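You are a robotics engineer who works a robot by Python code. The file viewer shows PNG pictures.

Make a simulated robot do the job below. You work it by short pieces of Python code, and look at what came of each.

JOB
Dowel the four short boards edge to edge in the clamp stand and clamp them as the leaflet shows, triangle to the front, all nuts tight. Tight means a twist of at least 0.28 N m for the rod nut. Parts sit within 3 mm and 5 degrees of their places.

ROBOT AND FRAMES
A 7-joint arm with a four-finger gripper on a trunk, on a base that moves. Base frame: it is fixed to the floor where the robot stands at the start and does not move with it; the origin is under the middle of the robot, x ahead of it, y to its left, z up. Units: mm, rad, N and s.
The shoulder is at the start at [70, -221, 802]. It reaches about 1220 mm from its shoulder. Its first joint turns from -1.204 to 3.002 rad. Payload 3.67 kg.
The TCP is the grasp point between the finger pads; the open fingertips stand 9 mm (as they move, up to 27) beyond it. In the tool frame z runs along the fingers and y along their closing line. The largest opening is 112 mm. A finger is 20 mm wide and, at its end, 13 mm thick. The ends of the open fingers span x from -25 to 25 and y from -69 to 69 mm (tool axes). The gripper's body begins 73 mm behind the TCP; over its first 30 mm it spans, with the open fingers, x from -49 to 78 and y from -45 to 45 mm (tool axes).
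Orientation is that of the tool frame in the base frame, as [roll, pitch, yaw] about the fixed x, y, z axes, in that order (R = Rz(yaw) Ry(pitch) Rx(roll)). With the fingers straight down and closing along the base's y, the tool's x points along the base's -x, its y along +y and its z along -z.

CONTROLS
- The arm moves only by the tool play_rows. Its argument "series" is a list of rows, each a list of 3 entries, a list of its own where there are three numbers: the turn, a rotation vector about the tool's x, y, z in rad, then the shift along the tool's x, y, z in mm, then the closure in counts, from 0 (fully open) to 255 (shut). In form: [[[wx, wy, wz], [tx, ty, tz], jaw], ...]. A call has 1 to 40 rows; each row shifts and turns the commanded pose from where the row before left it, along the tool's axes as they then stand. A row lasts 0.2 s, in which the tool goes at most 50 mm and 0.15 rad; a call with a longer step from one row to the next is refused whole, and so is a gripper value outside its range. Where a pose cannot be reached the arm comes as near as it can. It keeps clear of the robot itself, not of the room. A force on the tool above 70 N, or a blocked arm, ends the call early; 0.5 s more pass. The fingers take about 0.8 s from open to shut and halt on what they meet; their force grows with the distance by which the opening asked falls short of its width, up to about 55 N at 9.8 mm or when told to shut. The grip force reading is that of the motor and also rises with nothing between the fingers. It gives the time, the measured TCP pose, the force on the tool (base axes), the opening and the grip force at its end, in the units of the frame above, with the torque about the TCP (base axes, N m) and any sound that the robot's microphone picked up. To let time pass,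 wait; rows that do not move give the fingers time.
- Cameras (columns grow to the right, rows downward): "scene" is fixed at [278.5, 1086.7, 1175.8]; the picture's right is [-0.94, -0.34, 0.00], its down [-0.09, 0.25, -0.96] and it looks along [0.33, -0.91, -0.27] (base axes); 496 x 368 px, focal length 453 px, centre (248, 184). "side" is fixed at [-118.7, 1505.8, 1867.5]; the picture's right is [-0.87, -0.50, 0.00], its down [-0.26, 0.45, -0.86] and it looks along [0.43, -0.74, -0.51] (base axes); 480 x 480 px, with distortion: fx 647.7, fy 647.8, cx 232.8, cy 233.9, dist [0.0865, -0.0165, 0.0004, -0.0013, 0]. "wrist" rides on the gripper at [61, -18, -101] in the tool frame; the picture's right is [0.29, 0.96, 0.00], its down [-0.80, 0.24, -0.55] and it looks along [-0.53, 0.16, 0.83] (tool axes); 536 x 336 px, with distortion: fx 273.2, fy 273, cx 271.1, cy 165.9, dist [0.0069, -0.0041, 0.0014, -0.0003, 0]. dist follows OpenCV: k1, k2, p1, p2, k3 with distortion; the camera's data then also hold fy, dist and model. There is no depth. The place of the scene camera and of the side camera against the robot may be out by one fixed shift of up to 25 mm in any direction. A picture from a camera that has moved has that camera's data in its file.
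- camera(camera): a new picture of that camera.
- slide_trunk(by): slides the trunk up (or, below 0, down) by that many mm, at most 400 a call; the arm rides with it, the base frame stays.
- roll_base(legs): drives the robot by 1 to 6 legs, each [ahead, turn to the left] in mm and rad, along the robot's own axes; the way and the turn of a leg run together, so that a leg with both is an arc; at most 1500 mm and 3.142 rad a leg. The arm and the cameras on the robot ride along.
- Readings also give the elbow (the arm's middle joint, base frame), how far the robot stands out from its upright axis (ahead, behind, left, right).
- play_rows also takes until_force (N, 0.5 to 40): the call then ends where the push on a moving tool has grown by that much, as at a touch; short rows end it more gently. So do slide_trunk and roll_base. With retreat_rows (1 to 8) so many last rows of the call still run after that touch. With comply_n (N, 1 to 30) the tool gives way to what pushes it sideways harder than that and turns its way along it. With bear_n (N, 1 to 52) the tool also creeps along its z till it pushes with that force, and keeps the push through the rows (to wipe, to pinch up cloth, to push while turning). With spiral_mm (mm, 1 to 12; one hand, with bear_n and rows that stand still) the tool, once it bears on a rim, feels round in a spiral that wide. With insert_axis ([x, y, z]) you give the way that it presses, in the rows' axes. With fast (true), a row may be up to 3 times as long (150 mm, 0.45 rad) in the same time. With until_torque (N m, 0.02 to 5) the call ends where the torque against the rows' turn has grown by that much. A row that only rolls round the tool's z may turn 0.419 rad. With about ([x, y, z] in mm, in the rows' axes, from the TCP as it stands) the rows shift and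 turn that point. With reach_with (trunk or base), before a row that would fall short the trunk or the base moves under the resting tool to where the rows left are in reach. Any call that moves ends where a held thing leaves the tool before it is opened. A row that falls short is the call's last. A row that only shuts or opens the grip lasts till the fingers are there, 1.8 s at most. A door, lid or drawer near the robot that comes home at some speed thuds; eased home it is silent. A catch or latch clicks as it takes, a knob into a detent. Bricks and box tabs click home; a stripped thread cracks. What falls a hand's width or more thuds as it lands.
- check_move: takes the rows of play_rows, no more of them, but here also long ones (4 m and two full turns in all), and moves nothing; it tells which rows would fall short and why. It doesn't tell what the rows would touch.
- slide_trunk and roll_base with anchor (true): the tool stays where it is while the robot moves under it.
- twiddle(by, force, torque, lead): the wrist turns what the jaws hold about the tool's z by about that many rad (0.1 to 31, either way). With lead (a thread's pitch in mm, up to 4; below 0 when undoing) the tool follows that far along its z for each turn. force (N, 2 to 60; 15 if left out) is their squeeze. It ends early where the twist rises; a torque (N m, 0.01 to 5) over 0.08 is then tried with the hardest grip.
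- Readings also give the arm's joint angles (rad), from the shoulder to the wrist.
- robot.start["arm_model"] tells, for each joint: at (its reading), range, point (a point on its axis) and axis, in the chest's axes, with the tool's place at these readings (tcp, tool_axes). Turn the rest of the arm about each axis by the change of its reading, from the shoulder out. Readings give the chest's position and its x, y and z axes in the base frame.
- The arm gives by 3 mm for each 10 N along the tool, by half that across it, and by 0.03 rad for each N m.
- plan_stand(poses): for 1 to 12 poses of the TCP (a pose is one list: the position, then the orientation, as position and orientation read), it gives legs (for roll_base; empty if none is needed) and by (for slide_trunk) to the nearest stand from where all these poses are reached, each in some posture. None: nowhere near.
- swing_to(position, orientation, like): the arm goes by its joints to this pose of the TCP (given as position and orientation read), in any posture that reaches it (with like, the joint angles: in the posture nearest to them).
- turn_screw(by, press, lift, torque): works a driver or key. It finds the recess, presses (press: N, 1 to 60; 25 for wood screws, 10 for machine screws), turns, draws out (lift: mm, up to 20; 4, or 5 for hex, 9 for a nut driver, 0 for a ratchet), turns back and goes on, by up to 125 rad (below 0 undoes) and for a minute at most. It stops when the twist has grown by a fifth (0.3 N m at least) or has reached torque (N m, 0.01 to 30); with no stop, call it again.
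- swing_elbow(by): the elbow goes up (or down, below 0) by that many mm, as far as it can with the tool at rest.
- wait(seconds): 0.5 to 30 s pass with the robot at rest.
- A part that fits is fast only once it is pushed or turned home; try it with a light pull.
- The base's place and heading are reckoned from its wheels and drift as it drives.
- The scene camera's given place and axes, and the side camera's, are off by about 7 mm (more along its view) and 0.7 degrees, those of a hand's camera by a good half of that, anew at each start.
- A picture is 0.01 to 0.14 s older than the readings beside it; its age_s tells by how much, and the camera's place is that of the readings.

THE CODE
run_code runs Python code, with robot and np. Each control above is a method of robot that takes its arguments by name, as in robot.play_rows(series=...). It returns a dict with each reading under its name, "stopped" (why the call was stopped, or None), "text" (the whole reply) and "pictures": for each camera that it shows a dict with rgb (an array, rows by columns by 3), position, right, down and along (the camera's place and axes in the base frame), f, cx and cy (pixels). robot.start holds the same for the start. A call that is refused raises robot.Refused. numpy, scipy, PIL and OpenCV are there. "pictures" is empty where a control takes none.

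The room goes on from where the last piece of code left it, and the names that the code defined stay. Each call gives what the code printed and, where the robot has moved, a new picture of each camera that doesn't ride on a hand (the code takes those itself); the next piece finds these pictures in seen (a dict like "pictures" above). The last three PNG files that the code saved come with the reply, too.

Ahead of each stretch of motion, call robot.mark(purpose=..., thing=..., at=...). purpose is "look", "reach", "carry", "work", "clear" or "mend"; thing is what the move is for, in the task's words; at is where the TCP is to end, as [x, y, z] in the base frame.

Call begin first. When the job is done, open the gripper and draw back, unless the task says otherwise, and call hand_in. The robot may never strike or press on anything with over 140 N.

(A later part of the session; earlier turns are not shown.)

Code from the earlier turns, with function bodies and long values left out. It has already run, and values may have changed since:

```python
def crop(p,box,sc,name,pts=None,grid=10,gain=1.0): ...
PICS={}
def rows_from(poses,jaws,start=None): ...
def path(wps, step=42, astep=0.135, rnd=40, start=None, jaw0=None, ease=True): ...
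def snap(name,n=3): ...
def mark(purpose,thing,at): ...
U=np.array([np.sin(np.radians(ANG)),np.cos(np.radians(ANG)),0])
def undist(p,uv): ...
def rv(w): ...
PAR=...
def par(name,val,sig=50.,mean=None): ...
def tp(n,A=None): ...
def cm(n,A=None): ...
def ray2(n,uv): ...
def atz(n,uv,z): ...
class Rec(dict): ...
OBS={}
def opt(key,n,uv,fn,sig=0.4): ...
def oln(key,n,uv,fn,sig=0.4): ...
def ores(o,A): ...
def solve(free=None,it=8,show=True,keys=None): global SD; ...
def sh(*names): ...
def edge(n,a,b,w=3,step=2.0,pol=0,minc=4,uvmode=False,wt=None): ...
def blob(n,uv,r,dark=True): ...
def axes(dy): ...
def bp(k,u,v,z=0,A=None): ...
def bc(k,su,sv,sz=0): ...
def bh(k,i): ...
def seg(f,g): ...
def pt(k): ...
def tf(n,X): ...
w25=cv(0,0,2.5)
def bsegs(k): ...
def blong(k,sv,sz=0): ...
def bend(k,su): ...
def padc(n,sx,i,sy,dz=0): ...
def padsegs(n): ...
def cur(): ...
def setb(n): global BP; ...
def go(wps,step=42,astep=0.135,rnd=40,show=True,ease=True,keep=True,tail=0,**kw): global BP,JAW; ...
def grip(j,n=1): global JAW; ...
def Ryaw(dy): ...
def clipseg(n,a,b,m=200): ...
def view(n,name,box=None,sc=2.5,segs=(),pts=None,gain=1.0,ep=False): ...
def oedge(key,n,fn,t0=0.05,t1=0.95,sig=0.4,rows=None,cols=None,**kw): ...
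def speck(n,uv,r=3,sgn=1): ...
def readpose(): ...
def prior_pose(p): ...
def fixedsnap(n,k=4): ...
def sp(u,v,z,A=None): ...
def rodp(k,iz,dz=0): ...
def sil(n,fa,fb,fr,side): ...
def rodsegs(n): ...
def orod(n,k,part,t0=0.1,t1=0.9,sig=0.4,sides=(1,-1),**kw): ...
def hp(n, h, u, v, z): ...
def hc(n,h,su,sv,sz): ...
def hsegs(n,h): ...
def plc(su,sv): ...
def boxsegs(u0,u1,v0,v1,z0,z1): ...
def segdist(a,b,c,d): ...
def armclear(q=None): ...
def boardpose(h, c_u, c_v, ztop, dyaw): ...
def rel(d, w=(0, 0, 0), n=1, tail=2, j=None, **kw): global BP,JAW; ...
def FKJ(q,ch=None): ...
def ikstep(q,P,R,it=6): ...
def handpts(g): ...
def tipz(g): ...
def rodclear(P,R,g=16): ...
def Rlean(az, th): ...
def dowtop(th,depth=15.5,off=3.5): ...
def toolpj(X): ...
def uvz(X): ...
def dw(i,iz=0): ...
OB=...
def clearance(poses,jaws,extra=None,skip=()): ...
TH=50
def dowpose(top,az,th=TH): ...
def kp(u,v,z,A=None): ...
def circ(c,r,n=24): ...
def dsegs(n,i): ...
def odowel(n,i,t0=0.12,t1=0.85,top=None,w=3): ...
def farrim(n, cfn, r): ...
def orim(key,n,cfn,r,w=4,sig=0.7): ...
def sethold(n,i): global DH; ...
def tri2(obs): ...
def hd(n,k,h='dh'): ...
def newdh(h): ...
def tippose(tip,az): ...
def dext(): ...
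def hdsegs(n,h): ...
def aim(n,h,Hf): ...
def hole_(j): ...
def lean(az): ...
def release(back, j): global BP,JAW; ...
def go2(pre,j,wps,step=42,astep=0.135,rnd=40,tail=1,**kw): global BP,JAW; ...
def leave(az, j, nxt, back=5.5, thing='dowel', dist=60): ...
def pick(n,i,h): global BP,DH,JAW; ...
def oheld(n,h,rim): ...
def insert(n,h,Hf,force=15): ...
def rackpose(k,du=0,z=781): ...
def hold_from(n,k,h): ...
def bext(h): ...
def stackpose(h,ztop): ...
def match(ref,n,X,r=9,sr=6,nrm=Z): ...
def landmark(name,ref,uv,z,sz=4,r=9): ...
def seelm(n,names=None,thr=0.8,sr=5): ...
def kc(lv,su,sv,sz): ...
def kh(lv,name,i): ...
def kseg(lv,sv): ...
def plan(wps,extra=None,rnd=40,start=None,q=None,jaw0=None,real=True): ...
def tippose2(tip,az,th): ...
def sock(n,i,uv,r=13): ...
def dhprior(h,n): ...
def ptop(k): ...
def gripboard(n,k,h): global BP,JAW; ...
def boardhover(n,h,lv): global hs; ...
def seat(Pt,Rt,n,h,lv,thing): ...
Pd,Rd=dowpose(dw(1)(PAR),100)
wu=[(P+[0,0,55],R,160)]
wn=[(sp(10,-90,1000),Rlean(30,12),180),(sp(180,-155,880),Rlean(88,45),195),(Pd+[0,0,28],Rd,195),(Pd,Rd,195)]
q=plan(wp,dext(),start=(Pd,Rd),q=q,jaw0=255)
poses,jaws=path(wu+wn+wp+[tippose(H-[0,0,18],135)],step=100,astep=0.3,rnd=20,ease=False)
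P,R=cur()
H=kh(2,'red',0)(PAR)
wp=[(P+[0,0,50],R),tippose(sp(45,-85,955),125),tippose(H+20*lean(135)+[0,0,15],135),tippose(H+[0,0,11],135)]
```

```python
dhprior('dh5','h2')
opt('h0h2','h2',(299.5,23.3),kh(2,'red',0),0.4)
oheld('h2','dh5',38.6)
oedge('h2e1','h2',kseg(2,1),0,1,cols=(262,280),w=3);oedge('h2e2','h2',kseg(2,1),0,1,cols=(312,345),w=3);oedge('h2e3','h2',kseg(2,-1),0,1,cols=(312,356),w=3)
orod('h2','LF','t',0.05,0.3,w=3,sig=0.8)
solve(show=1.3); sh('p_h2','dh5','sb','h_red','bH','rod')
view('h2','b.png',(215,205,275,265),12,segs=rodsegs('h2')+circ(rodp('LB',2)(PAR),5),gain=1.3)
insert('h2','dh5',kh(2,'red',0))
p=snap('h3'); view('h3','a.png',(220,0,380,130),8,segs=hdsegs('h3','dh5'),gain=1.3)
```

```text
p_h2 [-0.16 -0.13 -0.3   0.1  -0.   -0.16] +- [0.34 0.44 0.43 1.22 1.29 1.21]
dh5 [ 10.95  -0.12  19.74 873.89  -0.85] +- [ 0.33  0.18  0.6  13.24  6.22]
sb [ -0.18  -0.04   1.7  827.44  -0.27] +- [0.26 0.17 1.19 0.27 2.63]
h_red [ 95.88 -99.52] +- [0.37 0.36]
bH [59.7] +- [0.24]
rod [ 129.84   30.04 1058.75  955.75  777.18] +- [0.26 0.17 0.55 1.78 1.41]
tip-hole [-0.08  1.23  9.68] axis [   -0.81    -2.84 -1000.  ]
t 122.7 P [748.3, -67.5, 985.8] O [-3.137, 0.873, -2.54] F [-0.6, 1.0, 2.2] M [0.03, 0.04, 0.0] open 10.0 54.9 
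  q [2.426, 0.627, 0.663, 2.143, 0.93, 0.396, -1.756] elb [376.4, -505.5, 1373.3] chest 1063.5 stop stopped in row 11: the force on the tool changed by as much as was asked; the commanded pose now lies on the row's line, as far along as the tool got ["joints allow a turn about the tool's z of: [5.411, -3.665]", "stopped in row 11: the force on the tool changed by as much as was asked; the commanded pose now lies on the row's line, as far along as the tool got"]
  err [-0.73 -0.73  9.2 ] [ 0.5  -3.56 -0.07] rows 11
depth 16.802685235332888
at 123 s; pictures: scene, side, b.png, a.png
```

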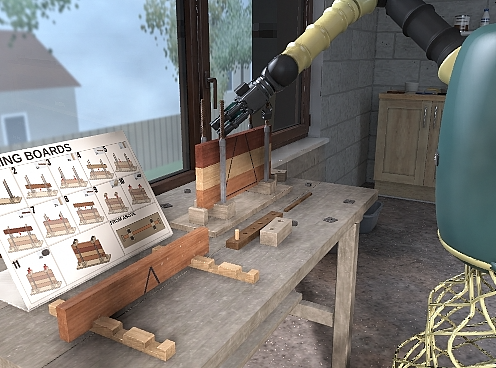

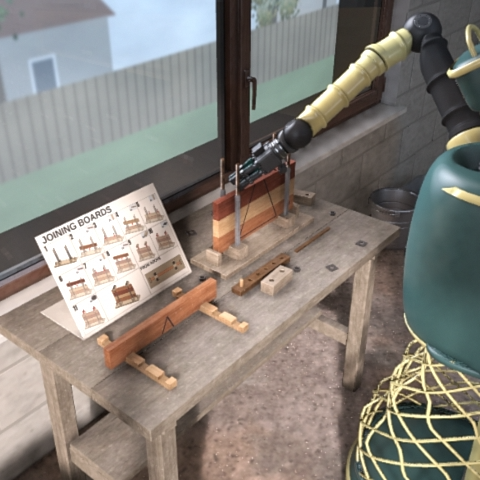

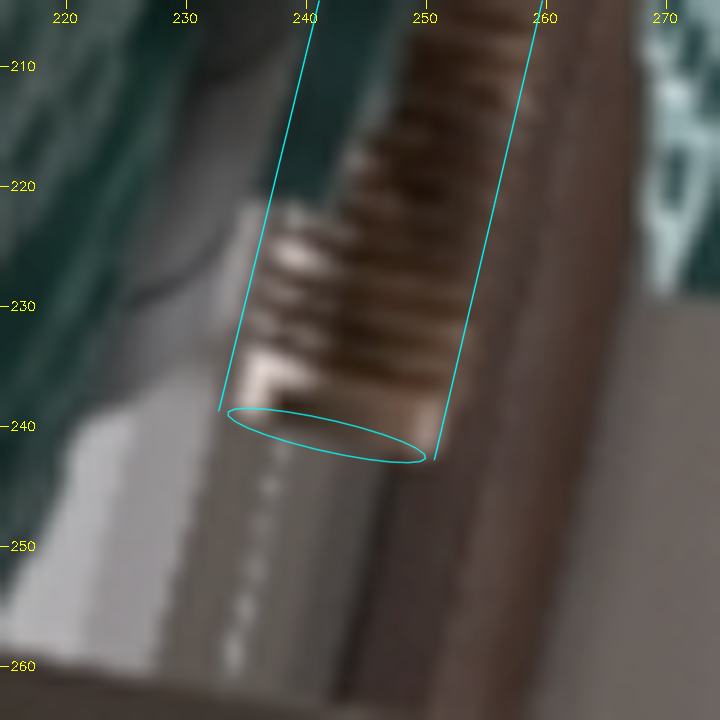

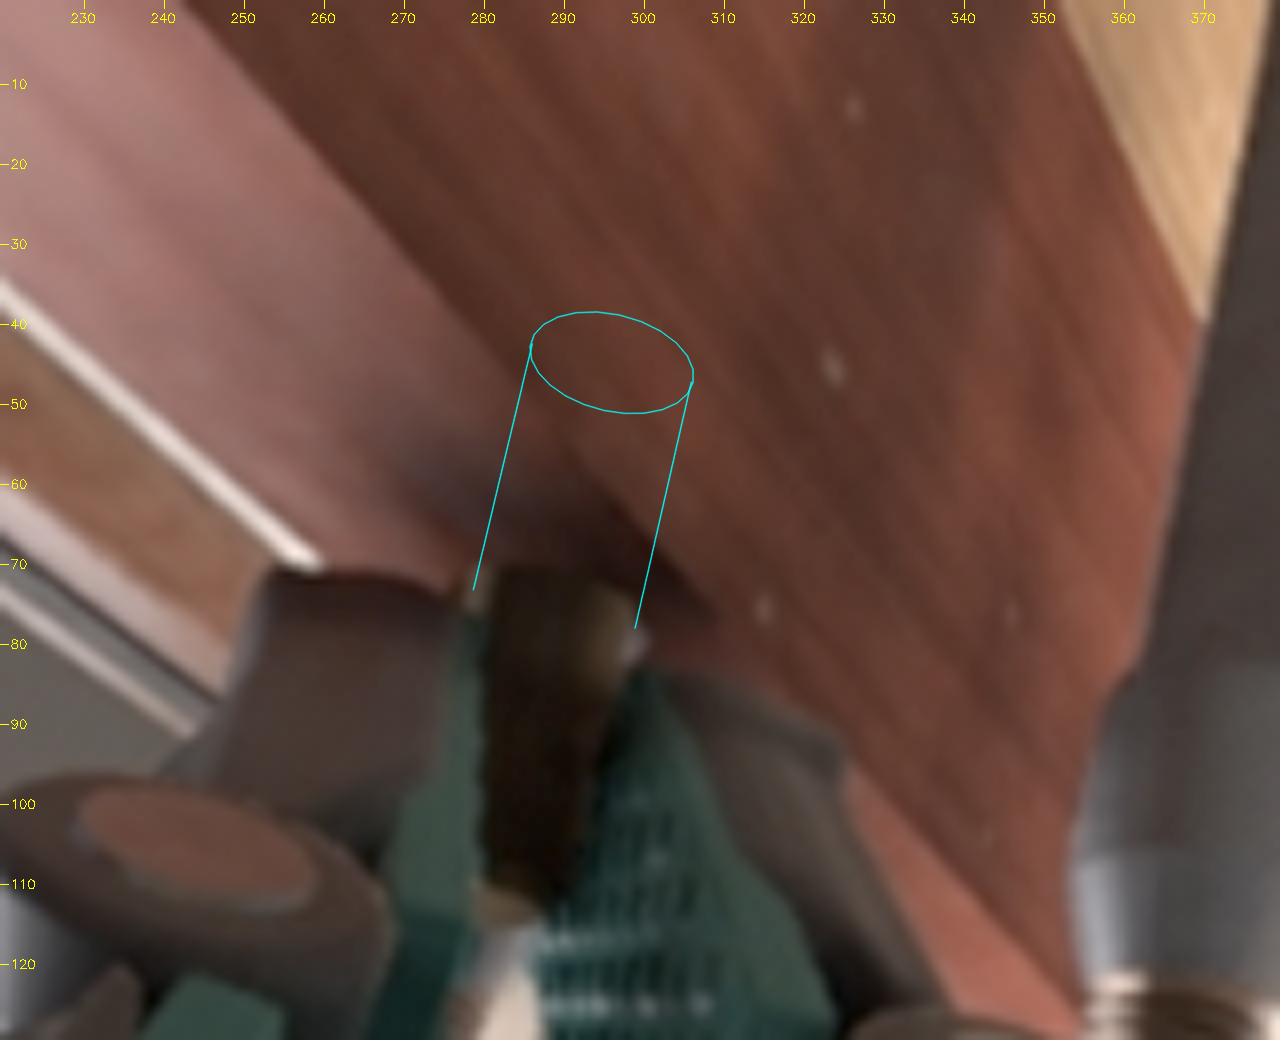

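```python
OB['d0']=(90,101,-5,5,947,965)
P,R=cur()
wl=[(P+[0,0,22]+8*lean(135),R,214),(P+[0,0,26]+65*lean(125),R,205)]
Pd,Rd=dowpose(dw(0)(PAR),75)
wn=[(sp(110,-135,960),Rlean(105,50),200),(Pd+[0,0,75]-20*U,Rlean(80,50),195),(Pd+[0,0,28],Rd,195),(Pd,Rd,195)]
q=plan(wl+wn,jaw0=214,rnd=30,real=False)
DH=dowtop(TH); H=kh(2,'red',1)(PAR)
wp=[(Pd+[0,0,50],Rd),tippose(H+115*lean(55)+[0,0,15],50),tippose(H+20*lean(42)+[0,0,15],42),tippose(H+[0,0,11],42)]
q=plan(wp,dext(),start=(Pd,Rd),q=q,jaw0=255)
poses,jaws=path(wl+wn+wp+[tippose(H-[0,0,18],42)],step=100,astep=0.3,rnd=20,ease=False); print(robot.check_move(series=rows_from(poses,jaws))['text'])
```

```text
clear {'stack': (16.4, 0), 'caul1': (19.8, 29), 'table': (26.0, 29), 'd0': (1.9, 0), 'LB': (18.0, 0), 'LF': (13.1, 0)} of 30
arm 163 margins [0.42 0.32 1.6  0.11 1.68 0.51 1.21] end [ 2.   -0.08  0.92  2.01  1.15  1.49 -0.55]
clear {'stack': (10.8, 33), 'caul1': (32.9, 0), 'table': (20.9, 0), 'RB': (9.0, 33), 'RF': (11.3, 33)} of 34
arm 164 margins [0.57 0.33 1.59 0.27 1.43 0.38 2.16] end [ 2.37  0.55  0.79  2.06  1.38  1.61 -0.84]
every row is in reach
at 123 s; pictures: scene, side
```

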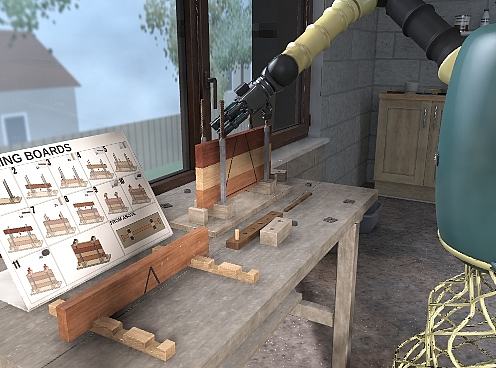

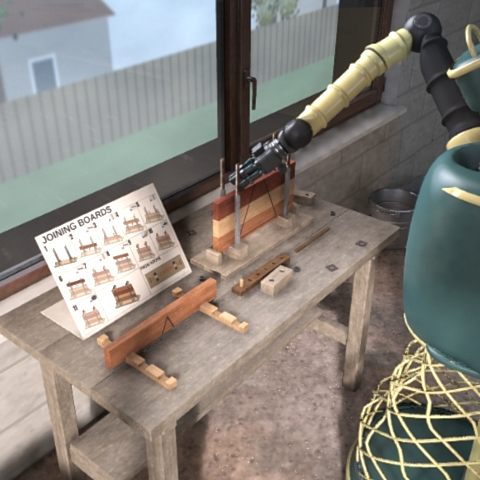

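```python
mark('clear','dowel',wl[-1][0])
go2(release(0.6,214),214,wl,step=27,rnd=15,tail=0)
mark('reach','dowel',Pd)
go(wn,step=40,rnd=30,tail=1)
p=snap('i1')
view('i1','a.png',segs=dsegs('i1',0)+[hole_(0)(PAR),kseg(1,-1)(PAR),kseg(0,-1)(PAR)])
crop(PICS['i1'],(230,30,400,150),7,'b.png')
```

```text
t 124.5 P [689.2, -94.5, 1011.2] O [3.141, 0.88, -2.543] F [0.3, -0.3, 0.3] M [0.02, 0.0, 0.04] open 21.2 0.0 
  q [2.562, 0.702, 0.602, 2.278, 0.96, 0.41, -1.772] elb [320.2, -541.2, 1390.1] chest 1063.8 stop None ["joints allow a turn about the tool's z of: [5.236, -3.84]"]
  err [-0.55  0.28 -1.45] [ 3.82 -2.01  1.5 ] rows 6
t 127.9 P [633.9, 117.2, 783.7] O [3.139, 0.871, 2.708] F [0.0, 0.2, -0.8] M [0.02, -0.01, 0.01] open 25.6 0.1 
  q [2.002, -0.08, 0.915, 2.018, 1.143, 1.482, -0.555] elb [549.6, -150.3, 1259.8] chest 1063.6 stop None ["joints allow a turn about the tool's z of: [3.84, -2.443]"]
  err [-0.06 -1.09  0.68] [ 2.23  1.34 10.27] rows 13
at 128 s; pictures: scene, side, a.png, b.png
```

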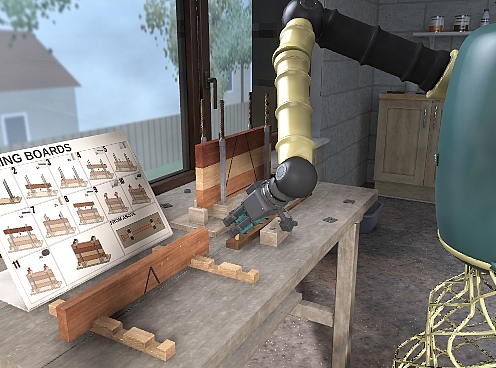

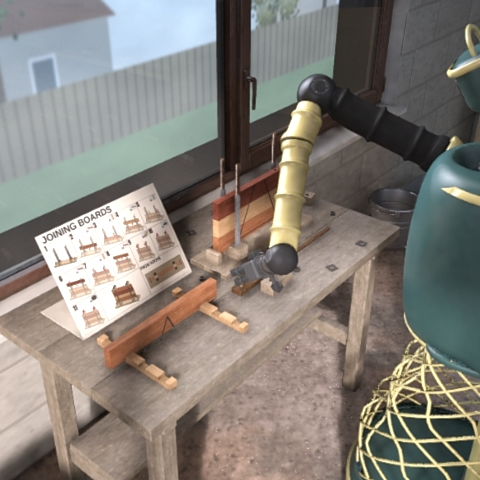

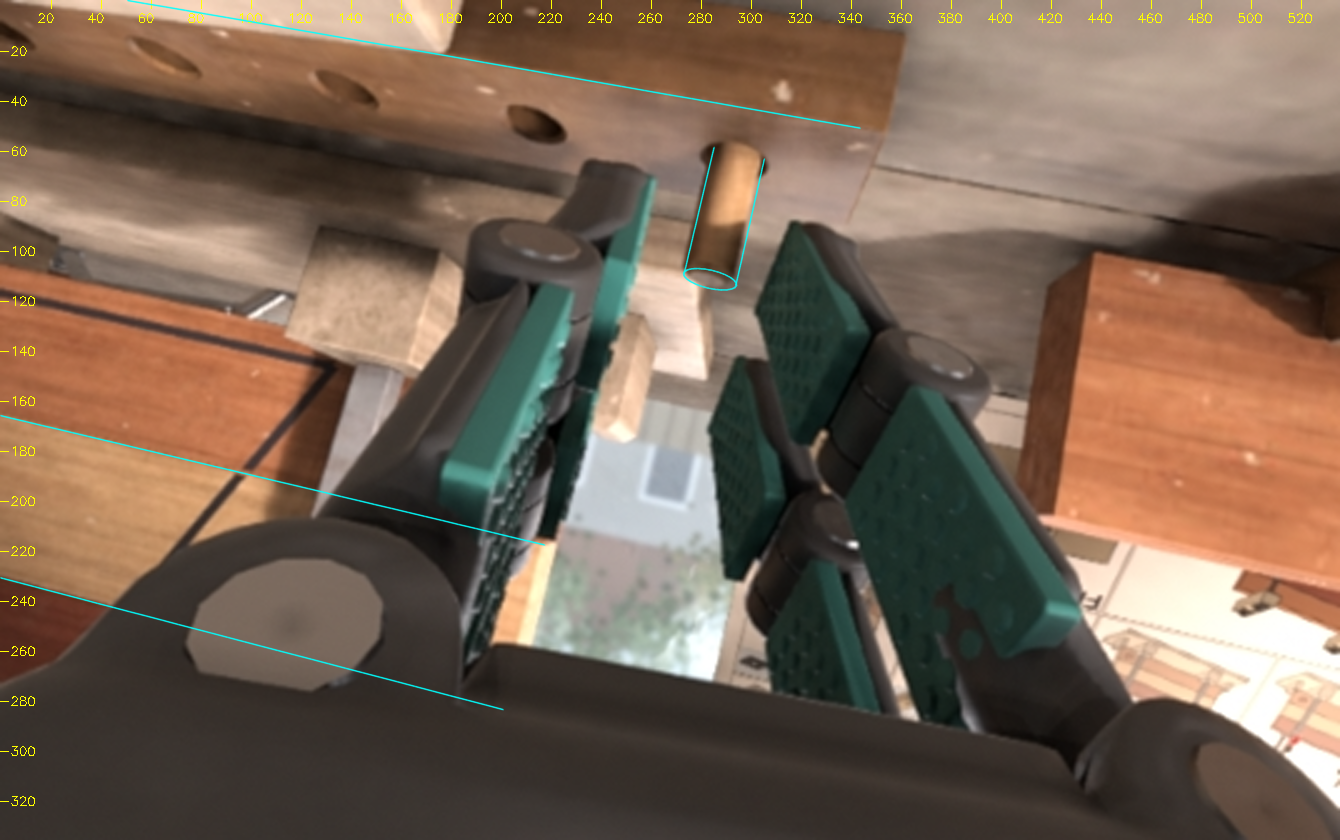

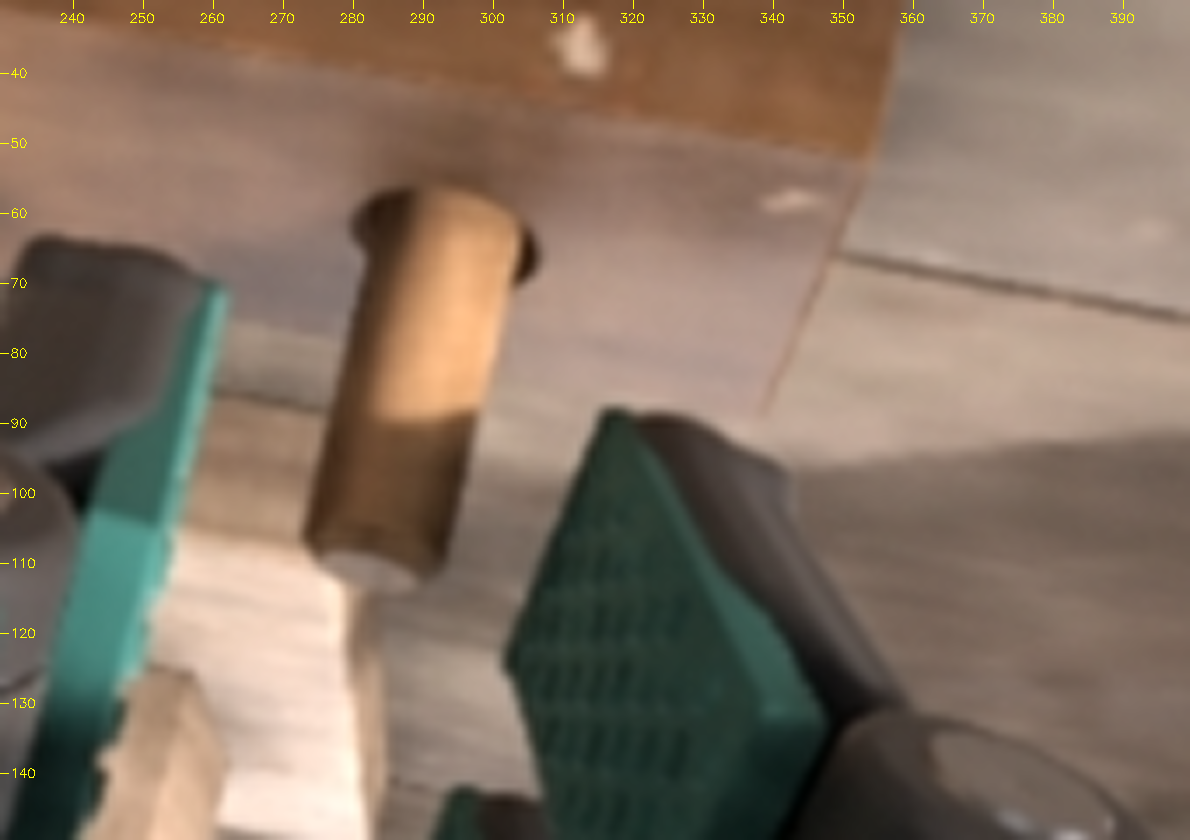

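```python
odowel('i1',0,w=3,t1=0.75)
opt('dwi1_0','i1',(282.5,111.0),dw(0),0.5)
oedge('i1s1','i1',kseg(0,-1),0,1,cols=(6,90),w=3);oedge('i1s2','i1',kseg(1,-1),0,1,cols=(5,40),w=3)
oedge('i1s3','i1',seg(bc('top',-1,-1,0),bc('top',-1,-1,1)),0.1,0.9,w=3); oedge('i1s4','i1',blong('top',-1),0,1,cols=(430,530),w=3)
solve(show=1.3); sh('p_i1','sb','dz','top')
pick('i1',0,'dh6')
P,R=cur(); H=kh(2,'red',1)(PAR)
wp=[(P+[0,0,50],R),tippose(H+115*lean(55)+[0,0,15],50),tippose(H+22*lean(42)+[0,0,15],42),tippose(H+[0,0,11]+1.0*lean(42),42)]
mark('carry','dowel',tippose(H-[0,0,17.5],42)[0])
go(wp,step=33,astep=0.1,tail=1)
p=snap('i2')
view('i2','a.png',segs=hdsegs('i2','dh6')+rodsegs('i2')+circ(H,5.2)+[kseg(2,1)(PAR),kseg(2,-1)(PAR)])
crop(PICS['i2'],(220,0,380,110),8,'c.png',gain=1.3)
```

```text
p_i1 [ 0.21  0.19  0.03 -0.26 -0.28 -0.66] +- [0.46 0.27 0.21 0.9  1.25 1.26]
sb [ -0.16  -0.06   1.7  827.51   0.87] +- [0.26 0.17 1.18 0.25 2.56]
dz [761.36 735.74   4.89] +- [0.28 0.7  0.03]
top [729.68 383.32   0.97] +- [0.26 0.36 1.6 ]
trim [ 0.82  0.62 -0.28]
t 128.8 P [631.7, 118.7, 783.5] O [3.137, 0.871, 2.707] F [0.7, 0.1, 0.9] M [-0.01, -0.03, 0.02] open 10.1 54.4 
  q [2.002, -0.082, 0.915, 2.018, 1.143, 1.484, -0.552] elb [549.1, -150.7, 1260.5] chest 1063.6 stop None ["joints allow a turn about the tool's z of: [3.84, -2.443]"]
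held (array([10.88,  0.  , 19.72]), array([0.76, 0.  , 0.64]))
t 133.3 P [714.9, -246.5, 1012.8] O [-3.138, 0.869, 2.122] F [0.2, -0.5, -0.5] M [-0.01, 0.0, 0.02] open 10.1 55.0 
  q [2.37, 0.55, 0.792, 2.066, 1.386, 1.613, -0.836] elb [404.8, -472.5, 1373.3] chest 1063.7 stop None ["joints allow a turn about the tool's z of: [3.84, -2.094]"]
  err [-1.71  0.48 -1.36] [ 0.3   3.58 -4.01] rows 19
at 133 s; pictures: scene, side, a.png, c.png
```

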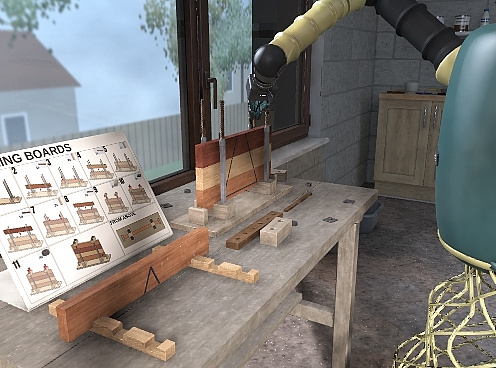

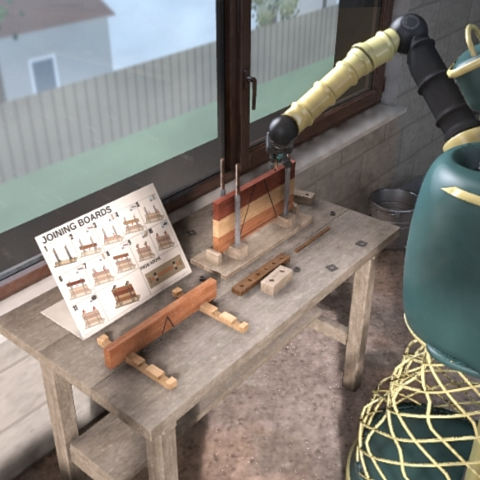

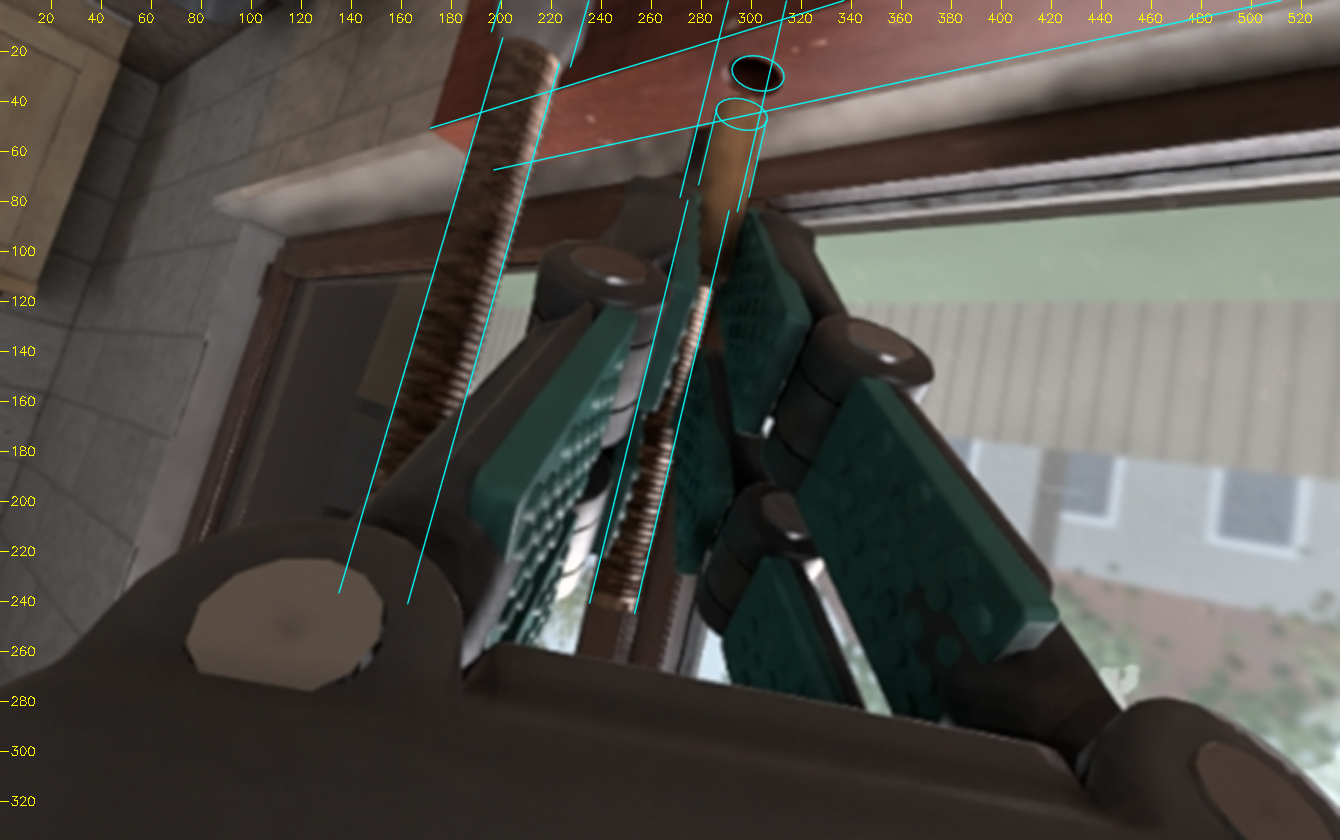

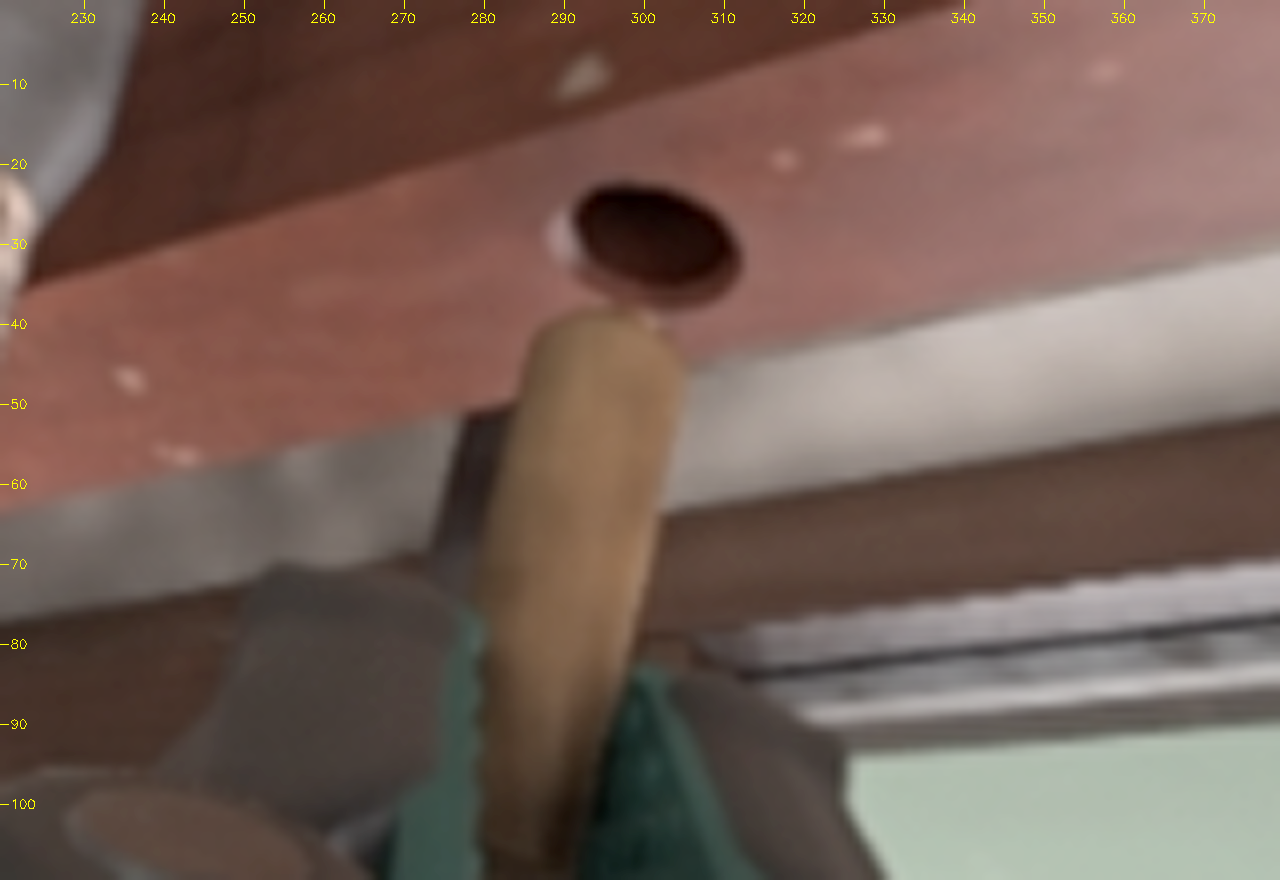

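```python
dhprior('dh6','i2')
opt('h1i2','i2',(300.3,30.1),kh(2,'red',1),0.4)
oheld('i2','dh6',37.6)
oedge('i2e1','i2',kseg(2,1),0,1,cols=(222,274),w=3);oedge('i2e2','i2',kseg(2,1),0,1,cols=(312,480),w=3);oedge('i2e3','i2',kseg(2,-1),0,1,cols=(228,330),w=3)
orod('i2','RF','t',0.25,0.6,w=3,sig=0.8)
solve(show=1.3); sh('p_i2','dh6','sb','h_red','bH','rod')
view('i2','b.png',(215,205,275,265),12,segs=rodsegs('i2')+circ(rodp('RB',2)(PAR),5),gain=1.3)
insert('i2','dh6',kh(2,'red',1))
p=snap('i3'); view('i3','a.png',(220,0,380,130),8,segs=hdsegs('i3','dh6'),gain=1.3)
```

```text
p_i2 [-0.13  0.26 -0.69 -0.91  0.31  1.  ] +- [0.3  0.46 0.39 1.2  1.28 1.23]
dh6 [ 11.33  -0.09  20.06 871.75  -2.65] +- [ 0.32  0.18  0.6  13.25  6.25]
sb [ -0.34  -0.01   0.93 827.52  -2.55] +- [0.25 0.17 1.14 0.25 2.2 ]
h_red [ 95.66 -99.93] +- [0.35 0.29]
bH [59.64] +- [0.18]
rod [ 129.74   30.01 1058.8   955.78  777.22] +- [0.25 0.17 0.54 1.78 1.41]
tip-hole [-2.09  1.26  7.89] axis [  -6.32   -0.96 -999.98]
t 136.1 P [715.6, -246.7, 987.1] O [-3.14, 0.876, 2.121] F [0.2, -1.0, 4.6] M [-0.05, 0.01, -0.03] open 10.1 54.8 
  q [2.34, 0.539, 0.77, 2.073, 1.353, 1.595, -0.796] elb [420.7, -465.7, 1363.7] chest 1063.6 stop stopped in row 10: the force on the tool changed by as much as was asked; the commanded pose now lies on the row's line, as far along as the tool got ["joints allow a turn about the tool's z of: [3.84, -2.094]", "stopped in row 10: the force on the tool changed by as much as was asked; the commanded pose now lies on the row's line, as far along as the tool got"]
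  err [-0.81  0.98  9.02] [-4.22 -5.87 -0.54] rows 10
depth 16.982871882992413
at 136 s; pictures: scene, side, b.png, a.png
```

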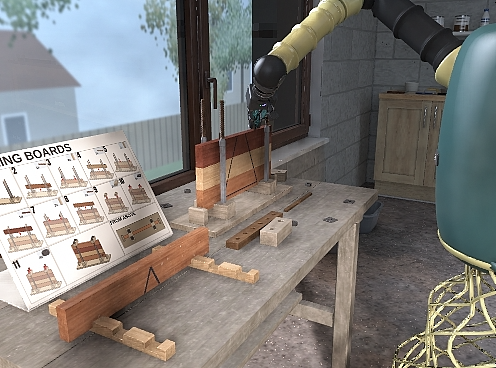

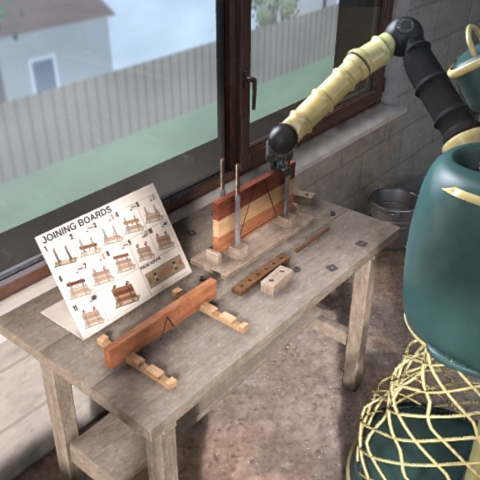

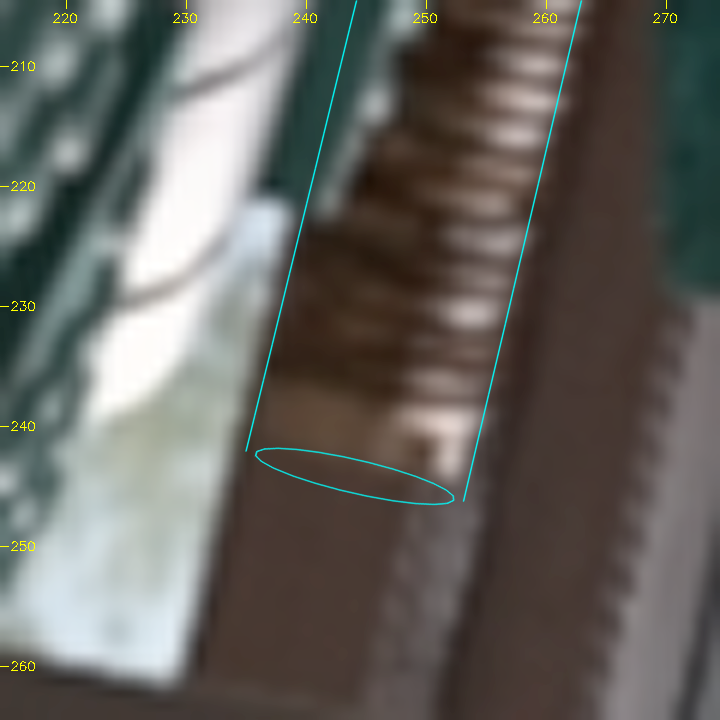

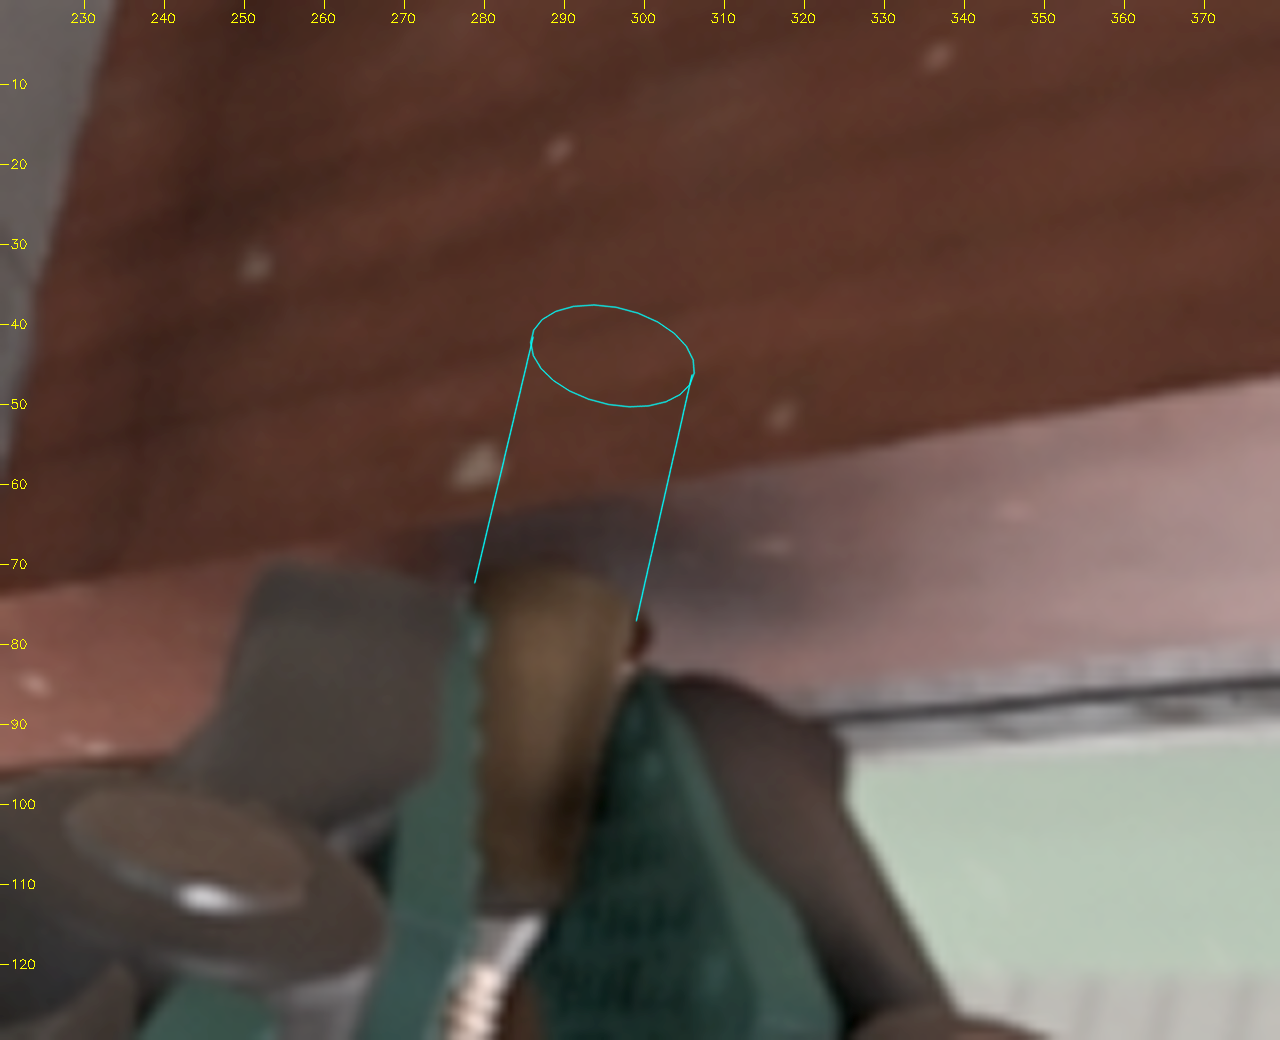

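```python
OB['d1']=(-105,-94,-5,5,947,965)
P,R=cur()
wl=[(P+[0,0,22]+8*lean(42),R,215),(P+[0,0,28]+60*lean(45),R,205)]
Pg,Rg=rackpose('top',z=782)
wn=[(sp(30,-140,1000),Rlean(34,38),190),(sp(290,-140,930),Rlean(12,10),160),(Pg-35*U+[0,0,105],Rg,140)]
plan(wl+wn+[(Pg+[0,0,50],Rg,145),(Pg,Rg,150)],jaw0=215,rnd=50);
```

```text
clear {'stack': (16.8, 0), 'top': (0.0, 51), 'table': (36.3, 52), 'd1': (1.8, 0), 'RB': (15.0, 0), 'RF': (10.7, 0)} of 53
arm 155 margins [0.59 0.12 1.36 0.39 0.83 0.35 2.19] end [ 1.76 -0.29  1.14  1.07  1.98  1.25 -0.14]
every row is in reach
at 136 s; pictures: scene, side
```

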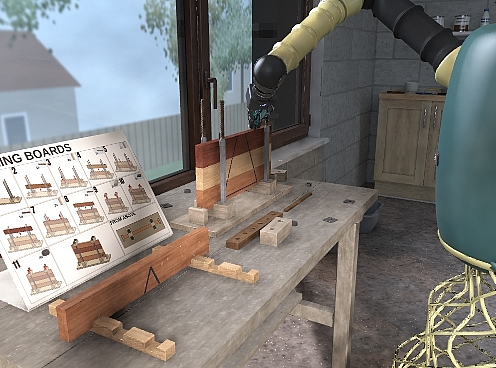

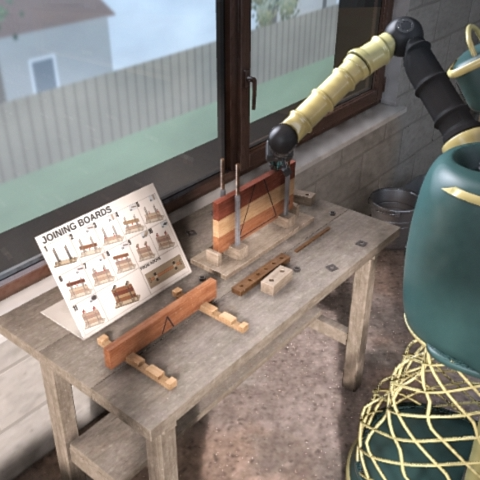

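```python
mark('clear','dowel',wl[-1][0])
go2(release(1.2,215),215,wl,step=25,rnd=15,tail=0)
mark('reach','top board',Pg)
go(wn,step=45,rnd=70,tail=1)
p=snap('j1'); fixedsnap('j1')
allb=bsegs('top')
view('j1','a.png',segs=allb,pts=[ptop('sp2')(PAR),PAR['nutC']])
crop(PICS['Dj1'],(200,135,305,260),9,'c.png')
```

```text
t 138.0 P [682.1, -199.0, 1015.8] O [3.138, 0.876, 2.117] F [0.5, -0.1, 0.3] M [0.0, -0.01, 0.01] open 21.8 0.1 
  q [2.381, 0.476, 0.834, 2.112, 1.456, 1.641, -0.745] elb [414.7, -436.6, 1388.6] chest 1063.7 stop None ["joints allow a turn about the tool's z of: [3.84, -2.269]"]
  err [ 0.44 -0.9   1.17] [ 0.91 -1.66  1.18] rows 6
t 141.9 P [721.3, 347.0, 891.4] O [-3.135, 0.001, 1.392] F [0.8, 0.4, -0.2] M [0.02, 0.0, 0.02] open 50.1 0.1 
  q [1.897, -0.188, 1.213, 1.196, 2.044, 1.323, -0.127] elb [549.8, -93.0, 1214.9] chest 1065.0 stop None ["joints allow a turn about the tool's z of: [3.142, -2.793]"]
  err [-1.63 -1.6   3.14] [1.01 6.99 0.38] rows 17
at 142 s; pictures: scene, side, a.png, c.png
```

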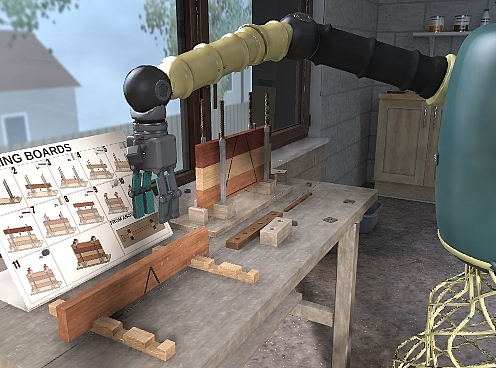

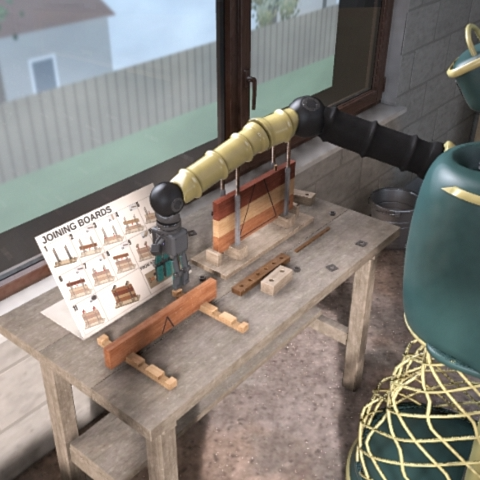

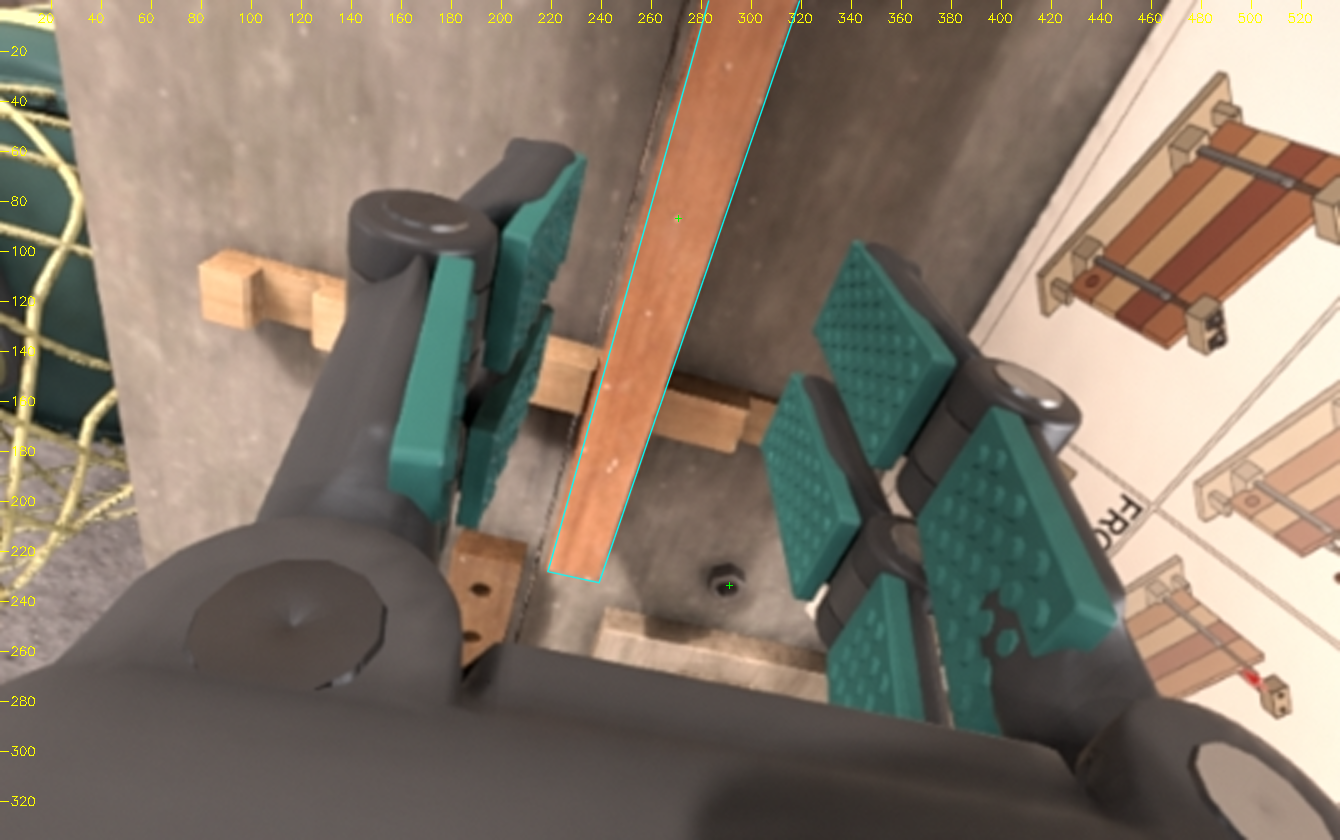

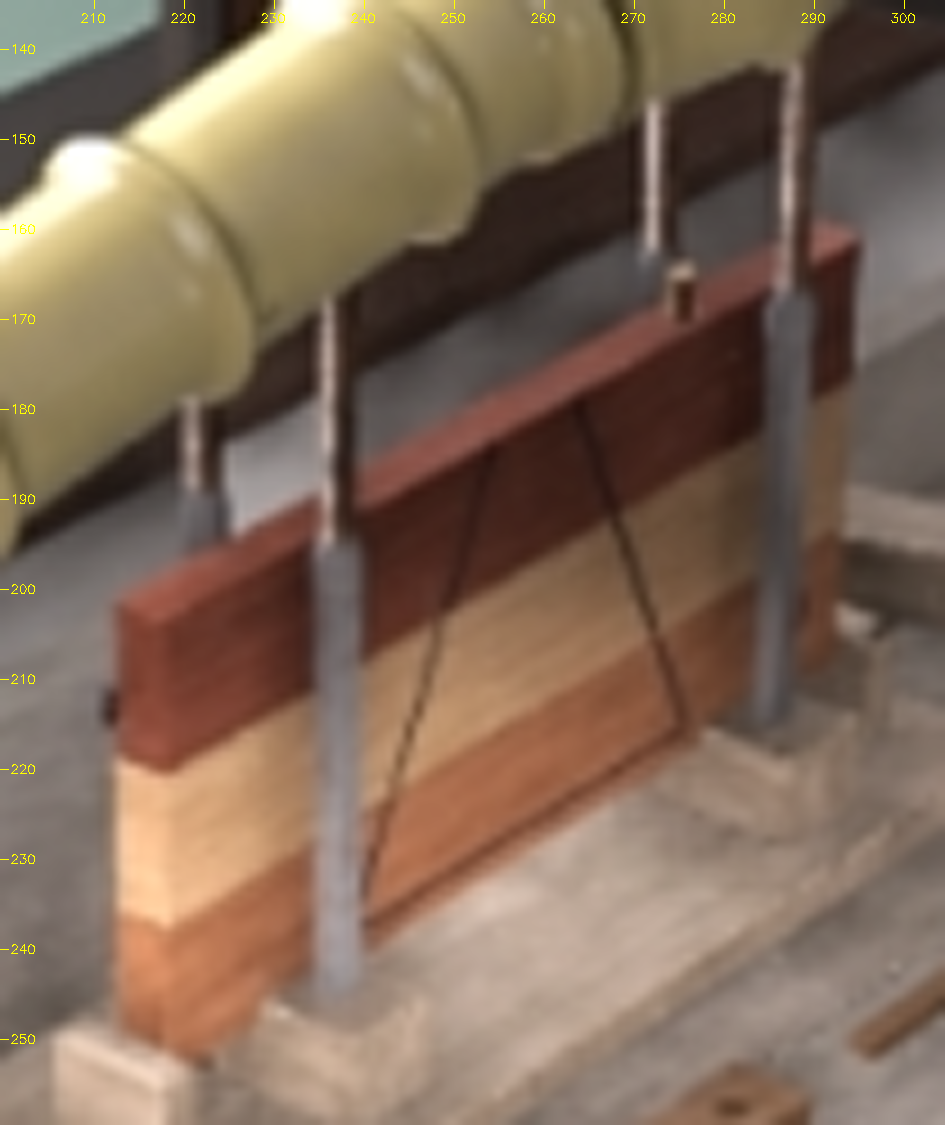

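```python
oedge('j1e1','j1',blong('top',1),0,1,rows=(4,140),w=3);oedge('j1e1b','j1',blong('top',1),0,1,rows=(180,228),w=3);oedge('j1e2','j1',bend('top',-1),0.15,0.85,step=1,w=3)
opt('sp2j1','j1',speck('j1',w25(678,218)),ptop('sp2'),0.4)
c=speck('j1',w25(728,66)); par('sp4',atz('j1',c,PAR['bd'][0])[:2]); opt('sp4j1','j1',c,ptop('sp4'),0.4)
opt('sp4d2','d2',speck('d2',w25(210,279),4),ptop('sp4'),0.6)
solve(show=1.3); sh('p_j1','top','bd')
setb('j1'); Pg,Rg=rackpose('top',z=782)
mark('reach','top board',Pg)
go([(Pg+[0,0,55],Rg,145),(Pg,Rg,160)],step=35,tail=1)
p=snap('j2')
view('j2','a.png',segs=allb,pts=[ptop('sp2')(PAR),ptop('sp4')(PAR)])
crop(PICS['Sj1'],(200,110,280,160),12,'b.png',gain=1.3)
```

```text
p_j1 [ 0.34  0.13  0.47 -0.35 -0.1   0.35] +- [0.28 0.37 0.45 1.22 1.27 1.15]
top [729.69 383.52   0.6 ] +- [0.24 0.34 1.34]
bd [787.13 400.03  22.01  58.97] +- [0.29 0.34 0.06 0.36]
t 143.5 P [729.5, 385.6, 779.6] O [3.138, -0.003, 1.384] F [0.3, -0.6, 0.1] M [0.0, -0.05, 0.02] open 42.1 0.1 
  q [1.756, -0.288, 1.141, 1.072, 1.972, 1.244, -0.129] elb [551.3, -40.7, 1139.1] chest 1065.0 stop None ["joints allow a turn about the tool's z of: [3.142, -2.793]"]
  err [-0.03  1.96 -3.2 ] [ 2.59 -4.47 -6.59] rows 7
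at 144 s; pictures: scene, side, a.png, b.png
```

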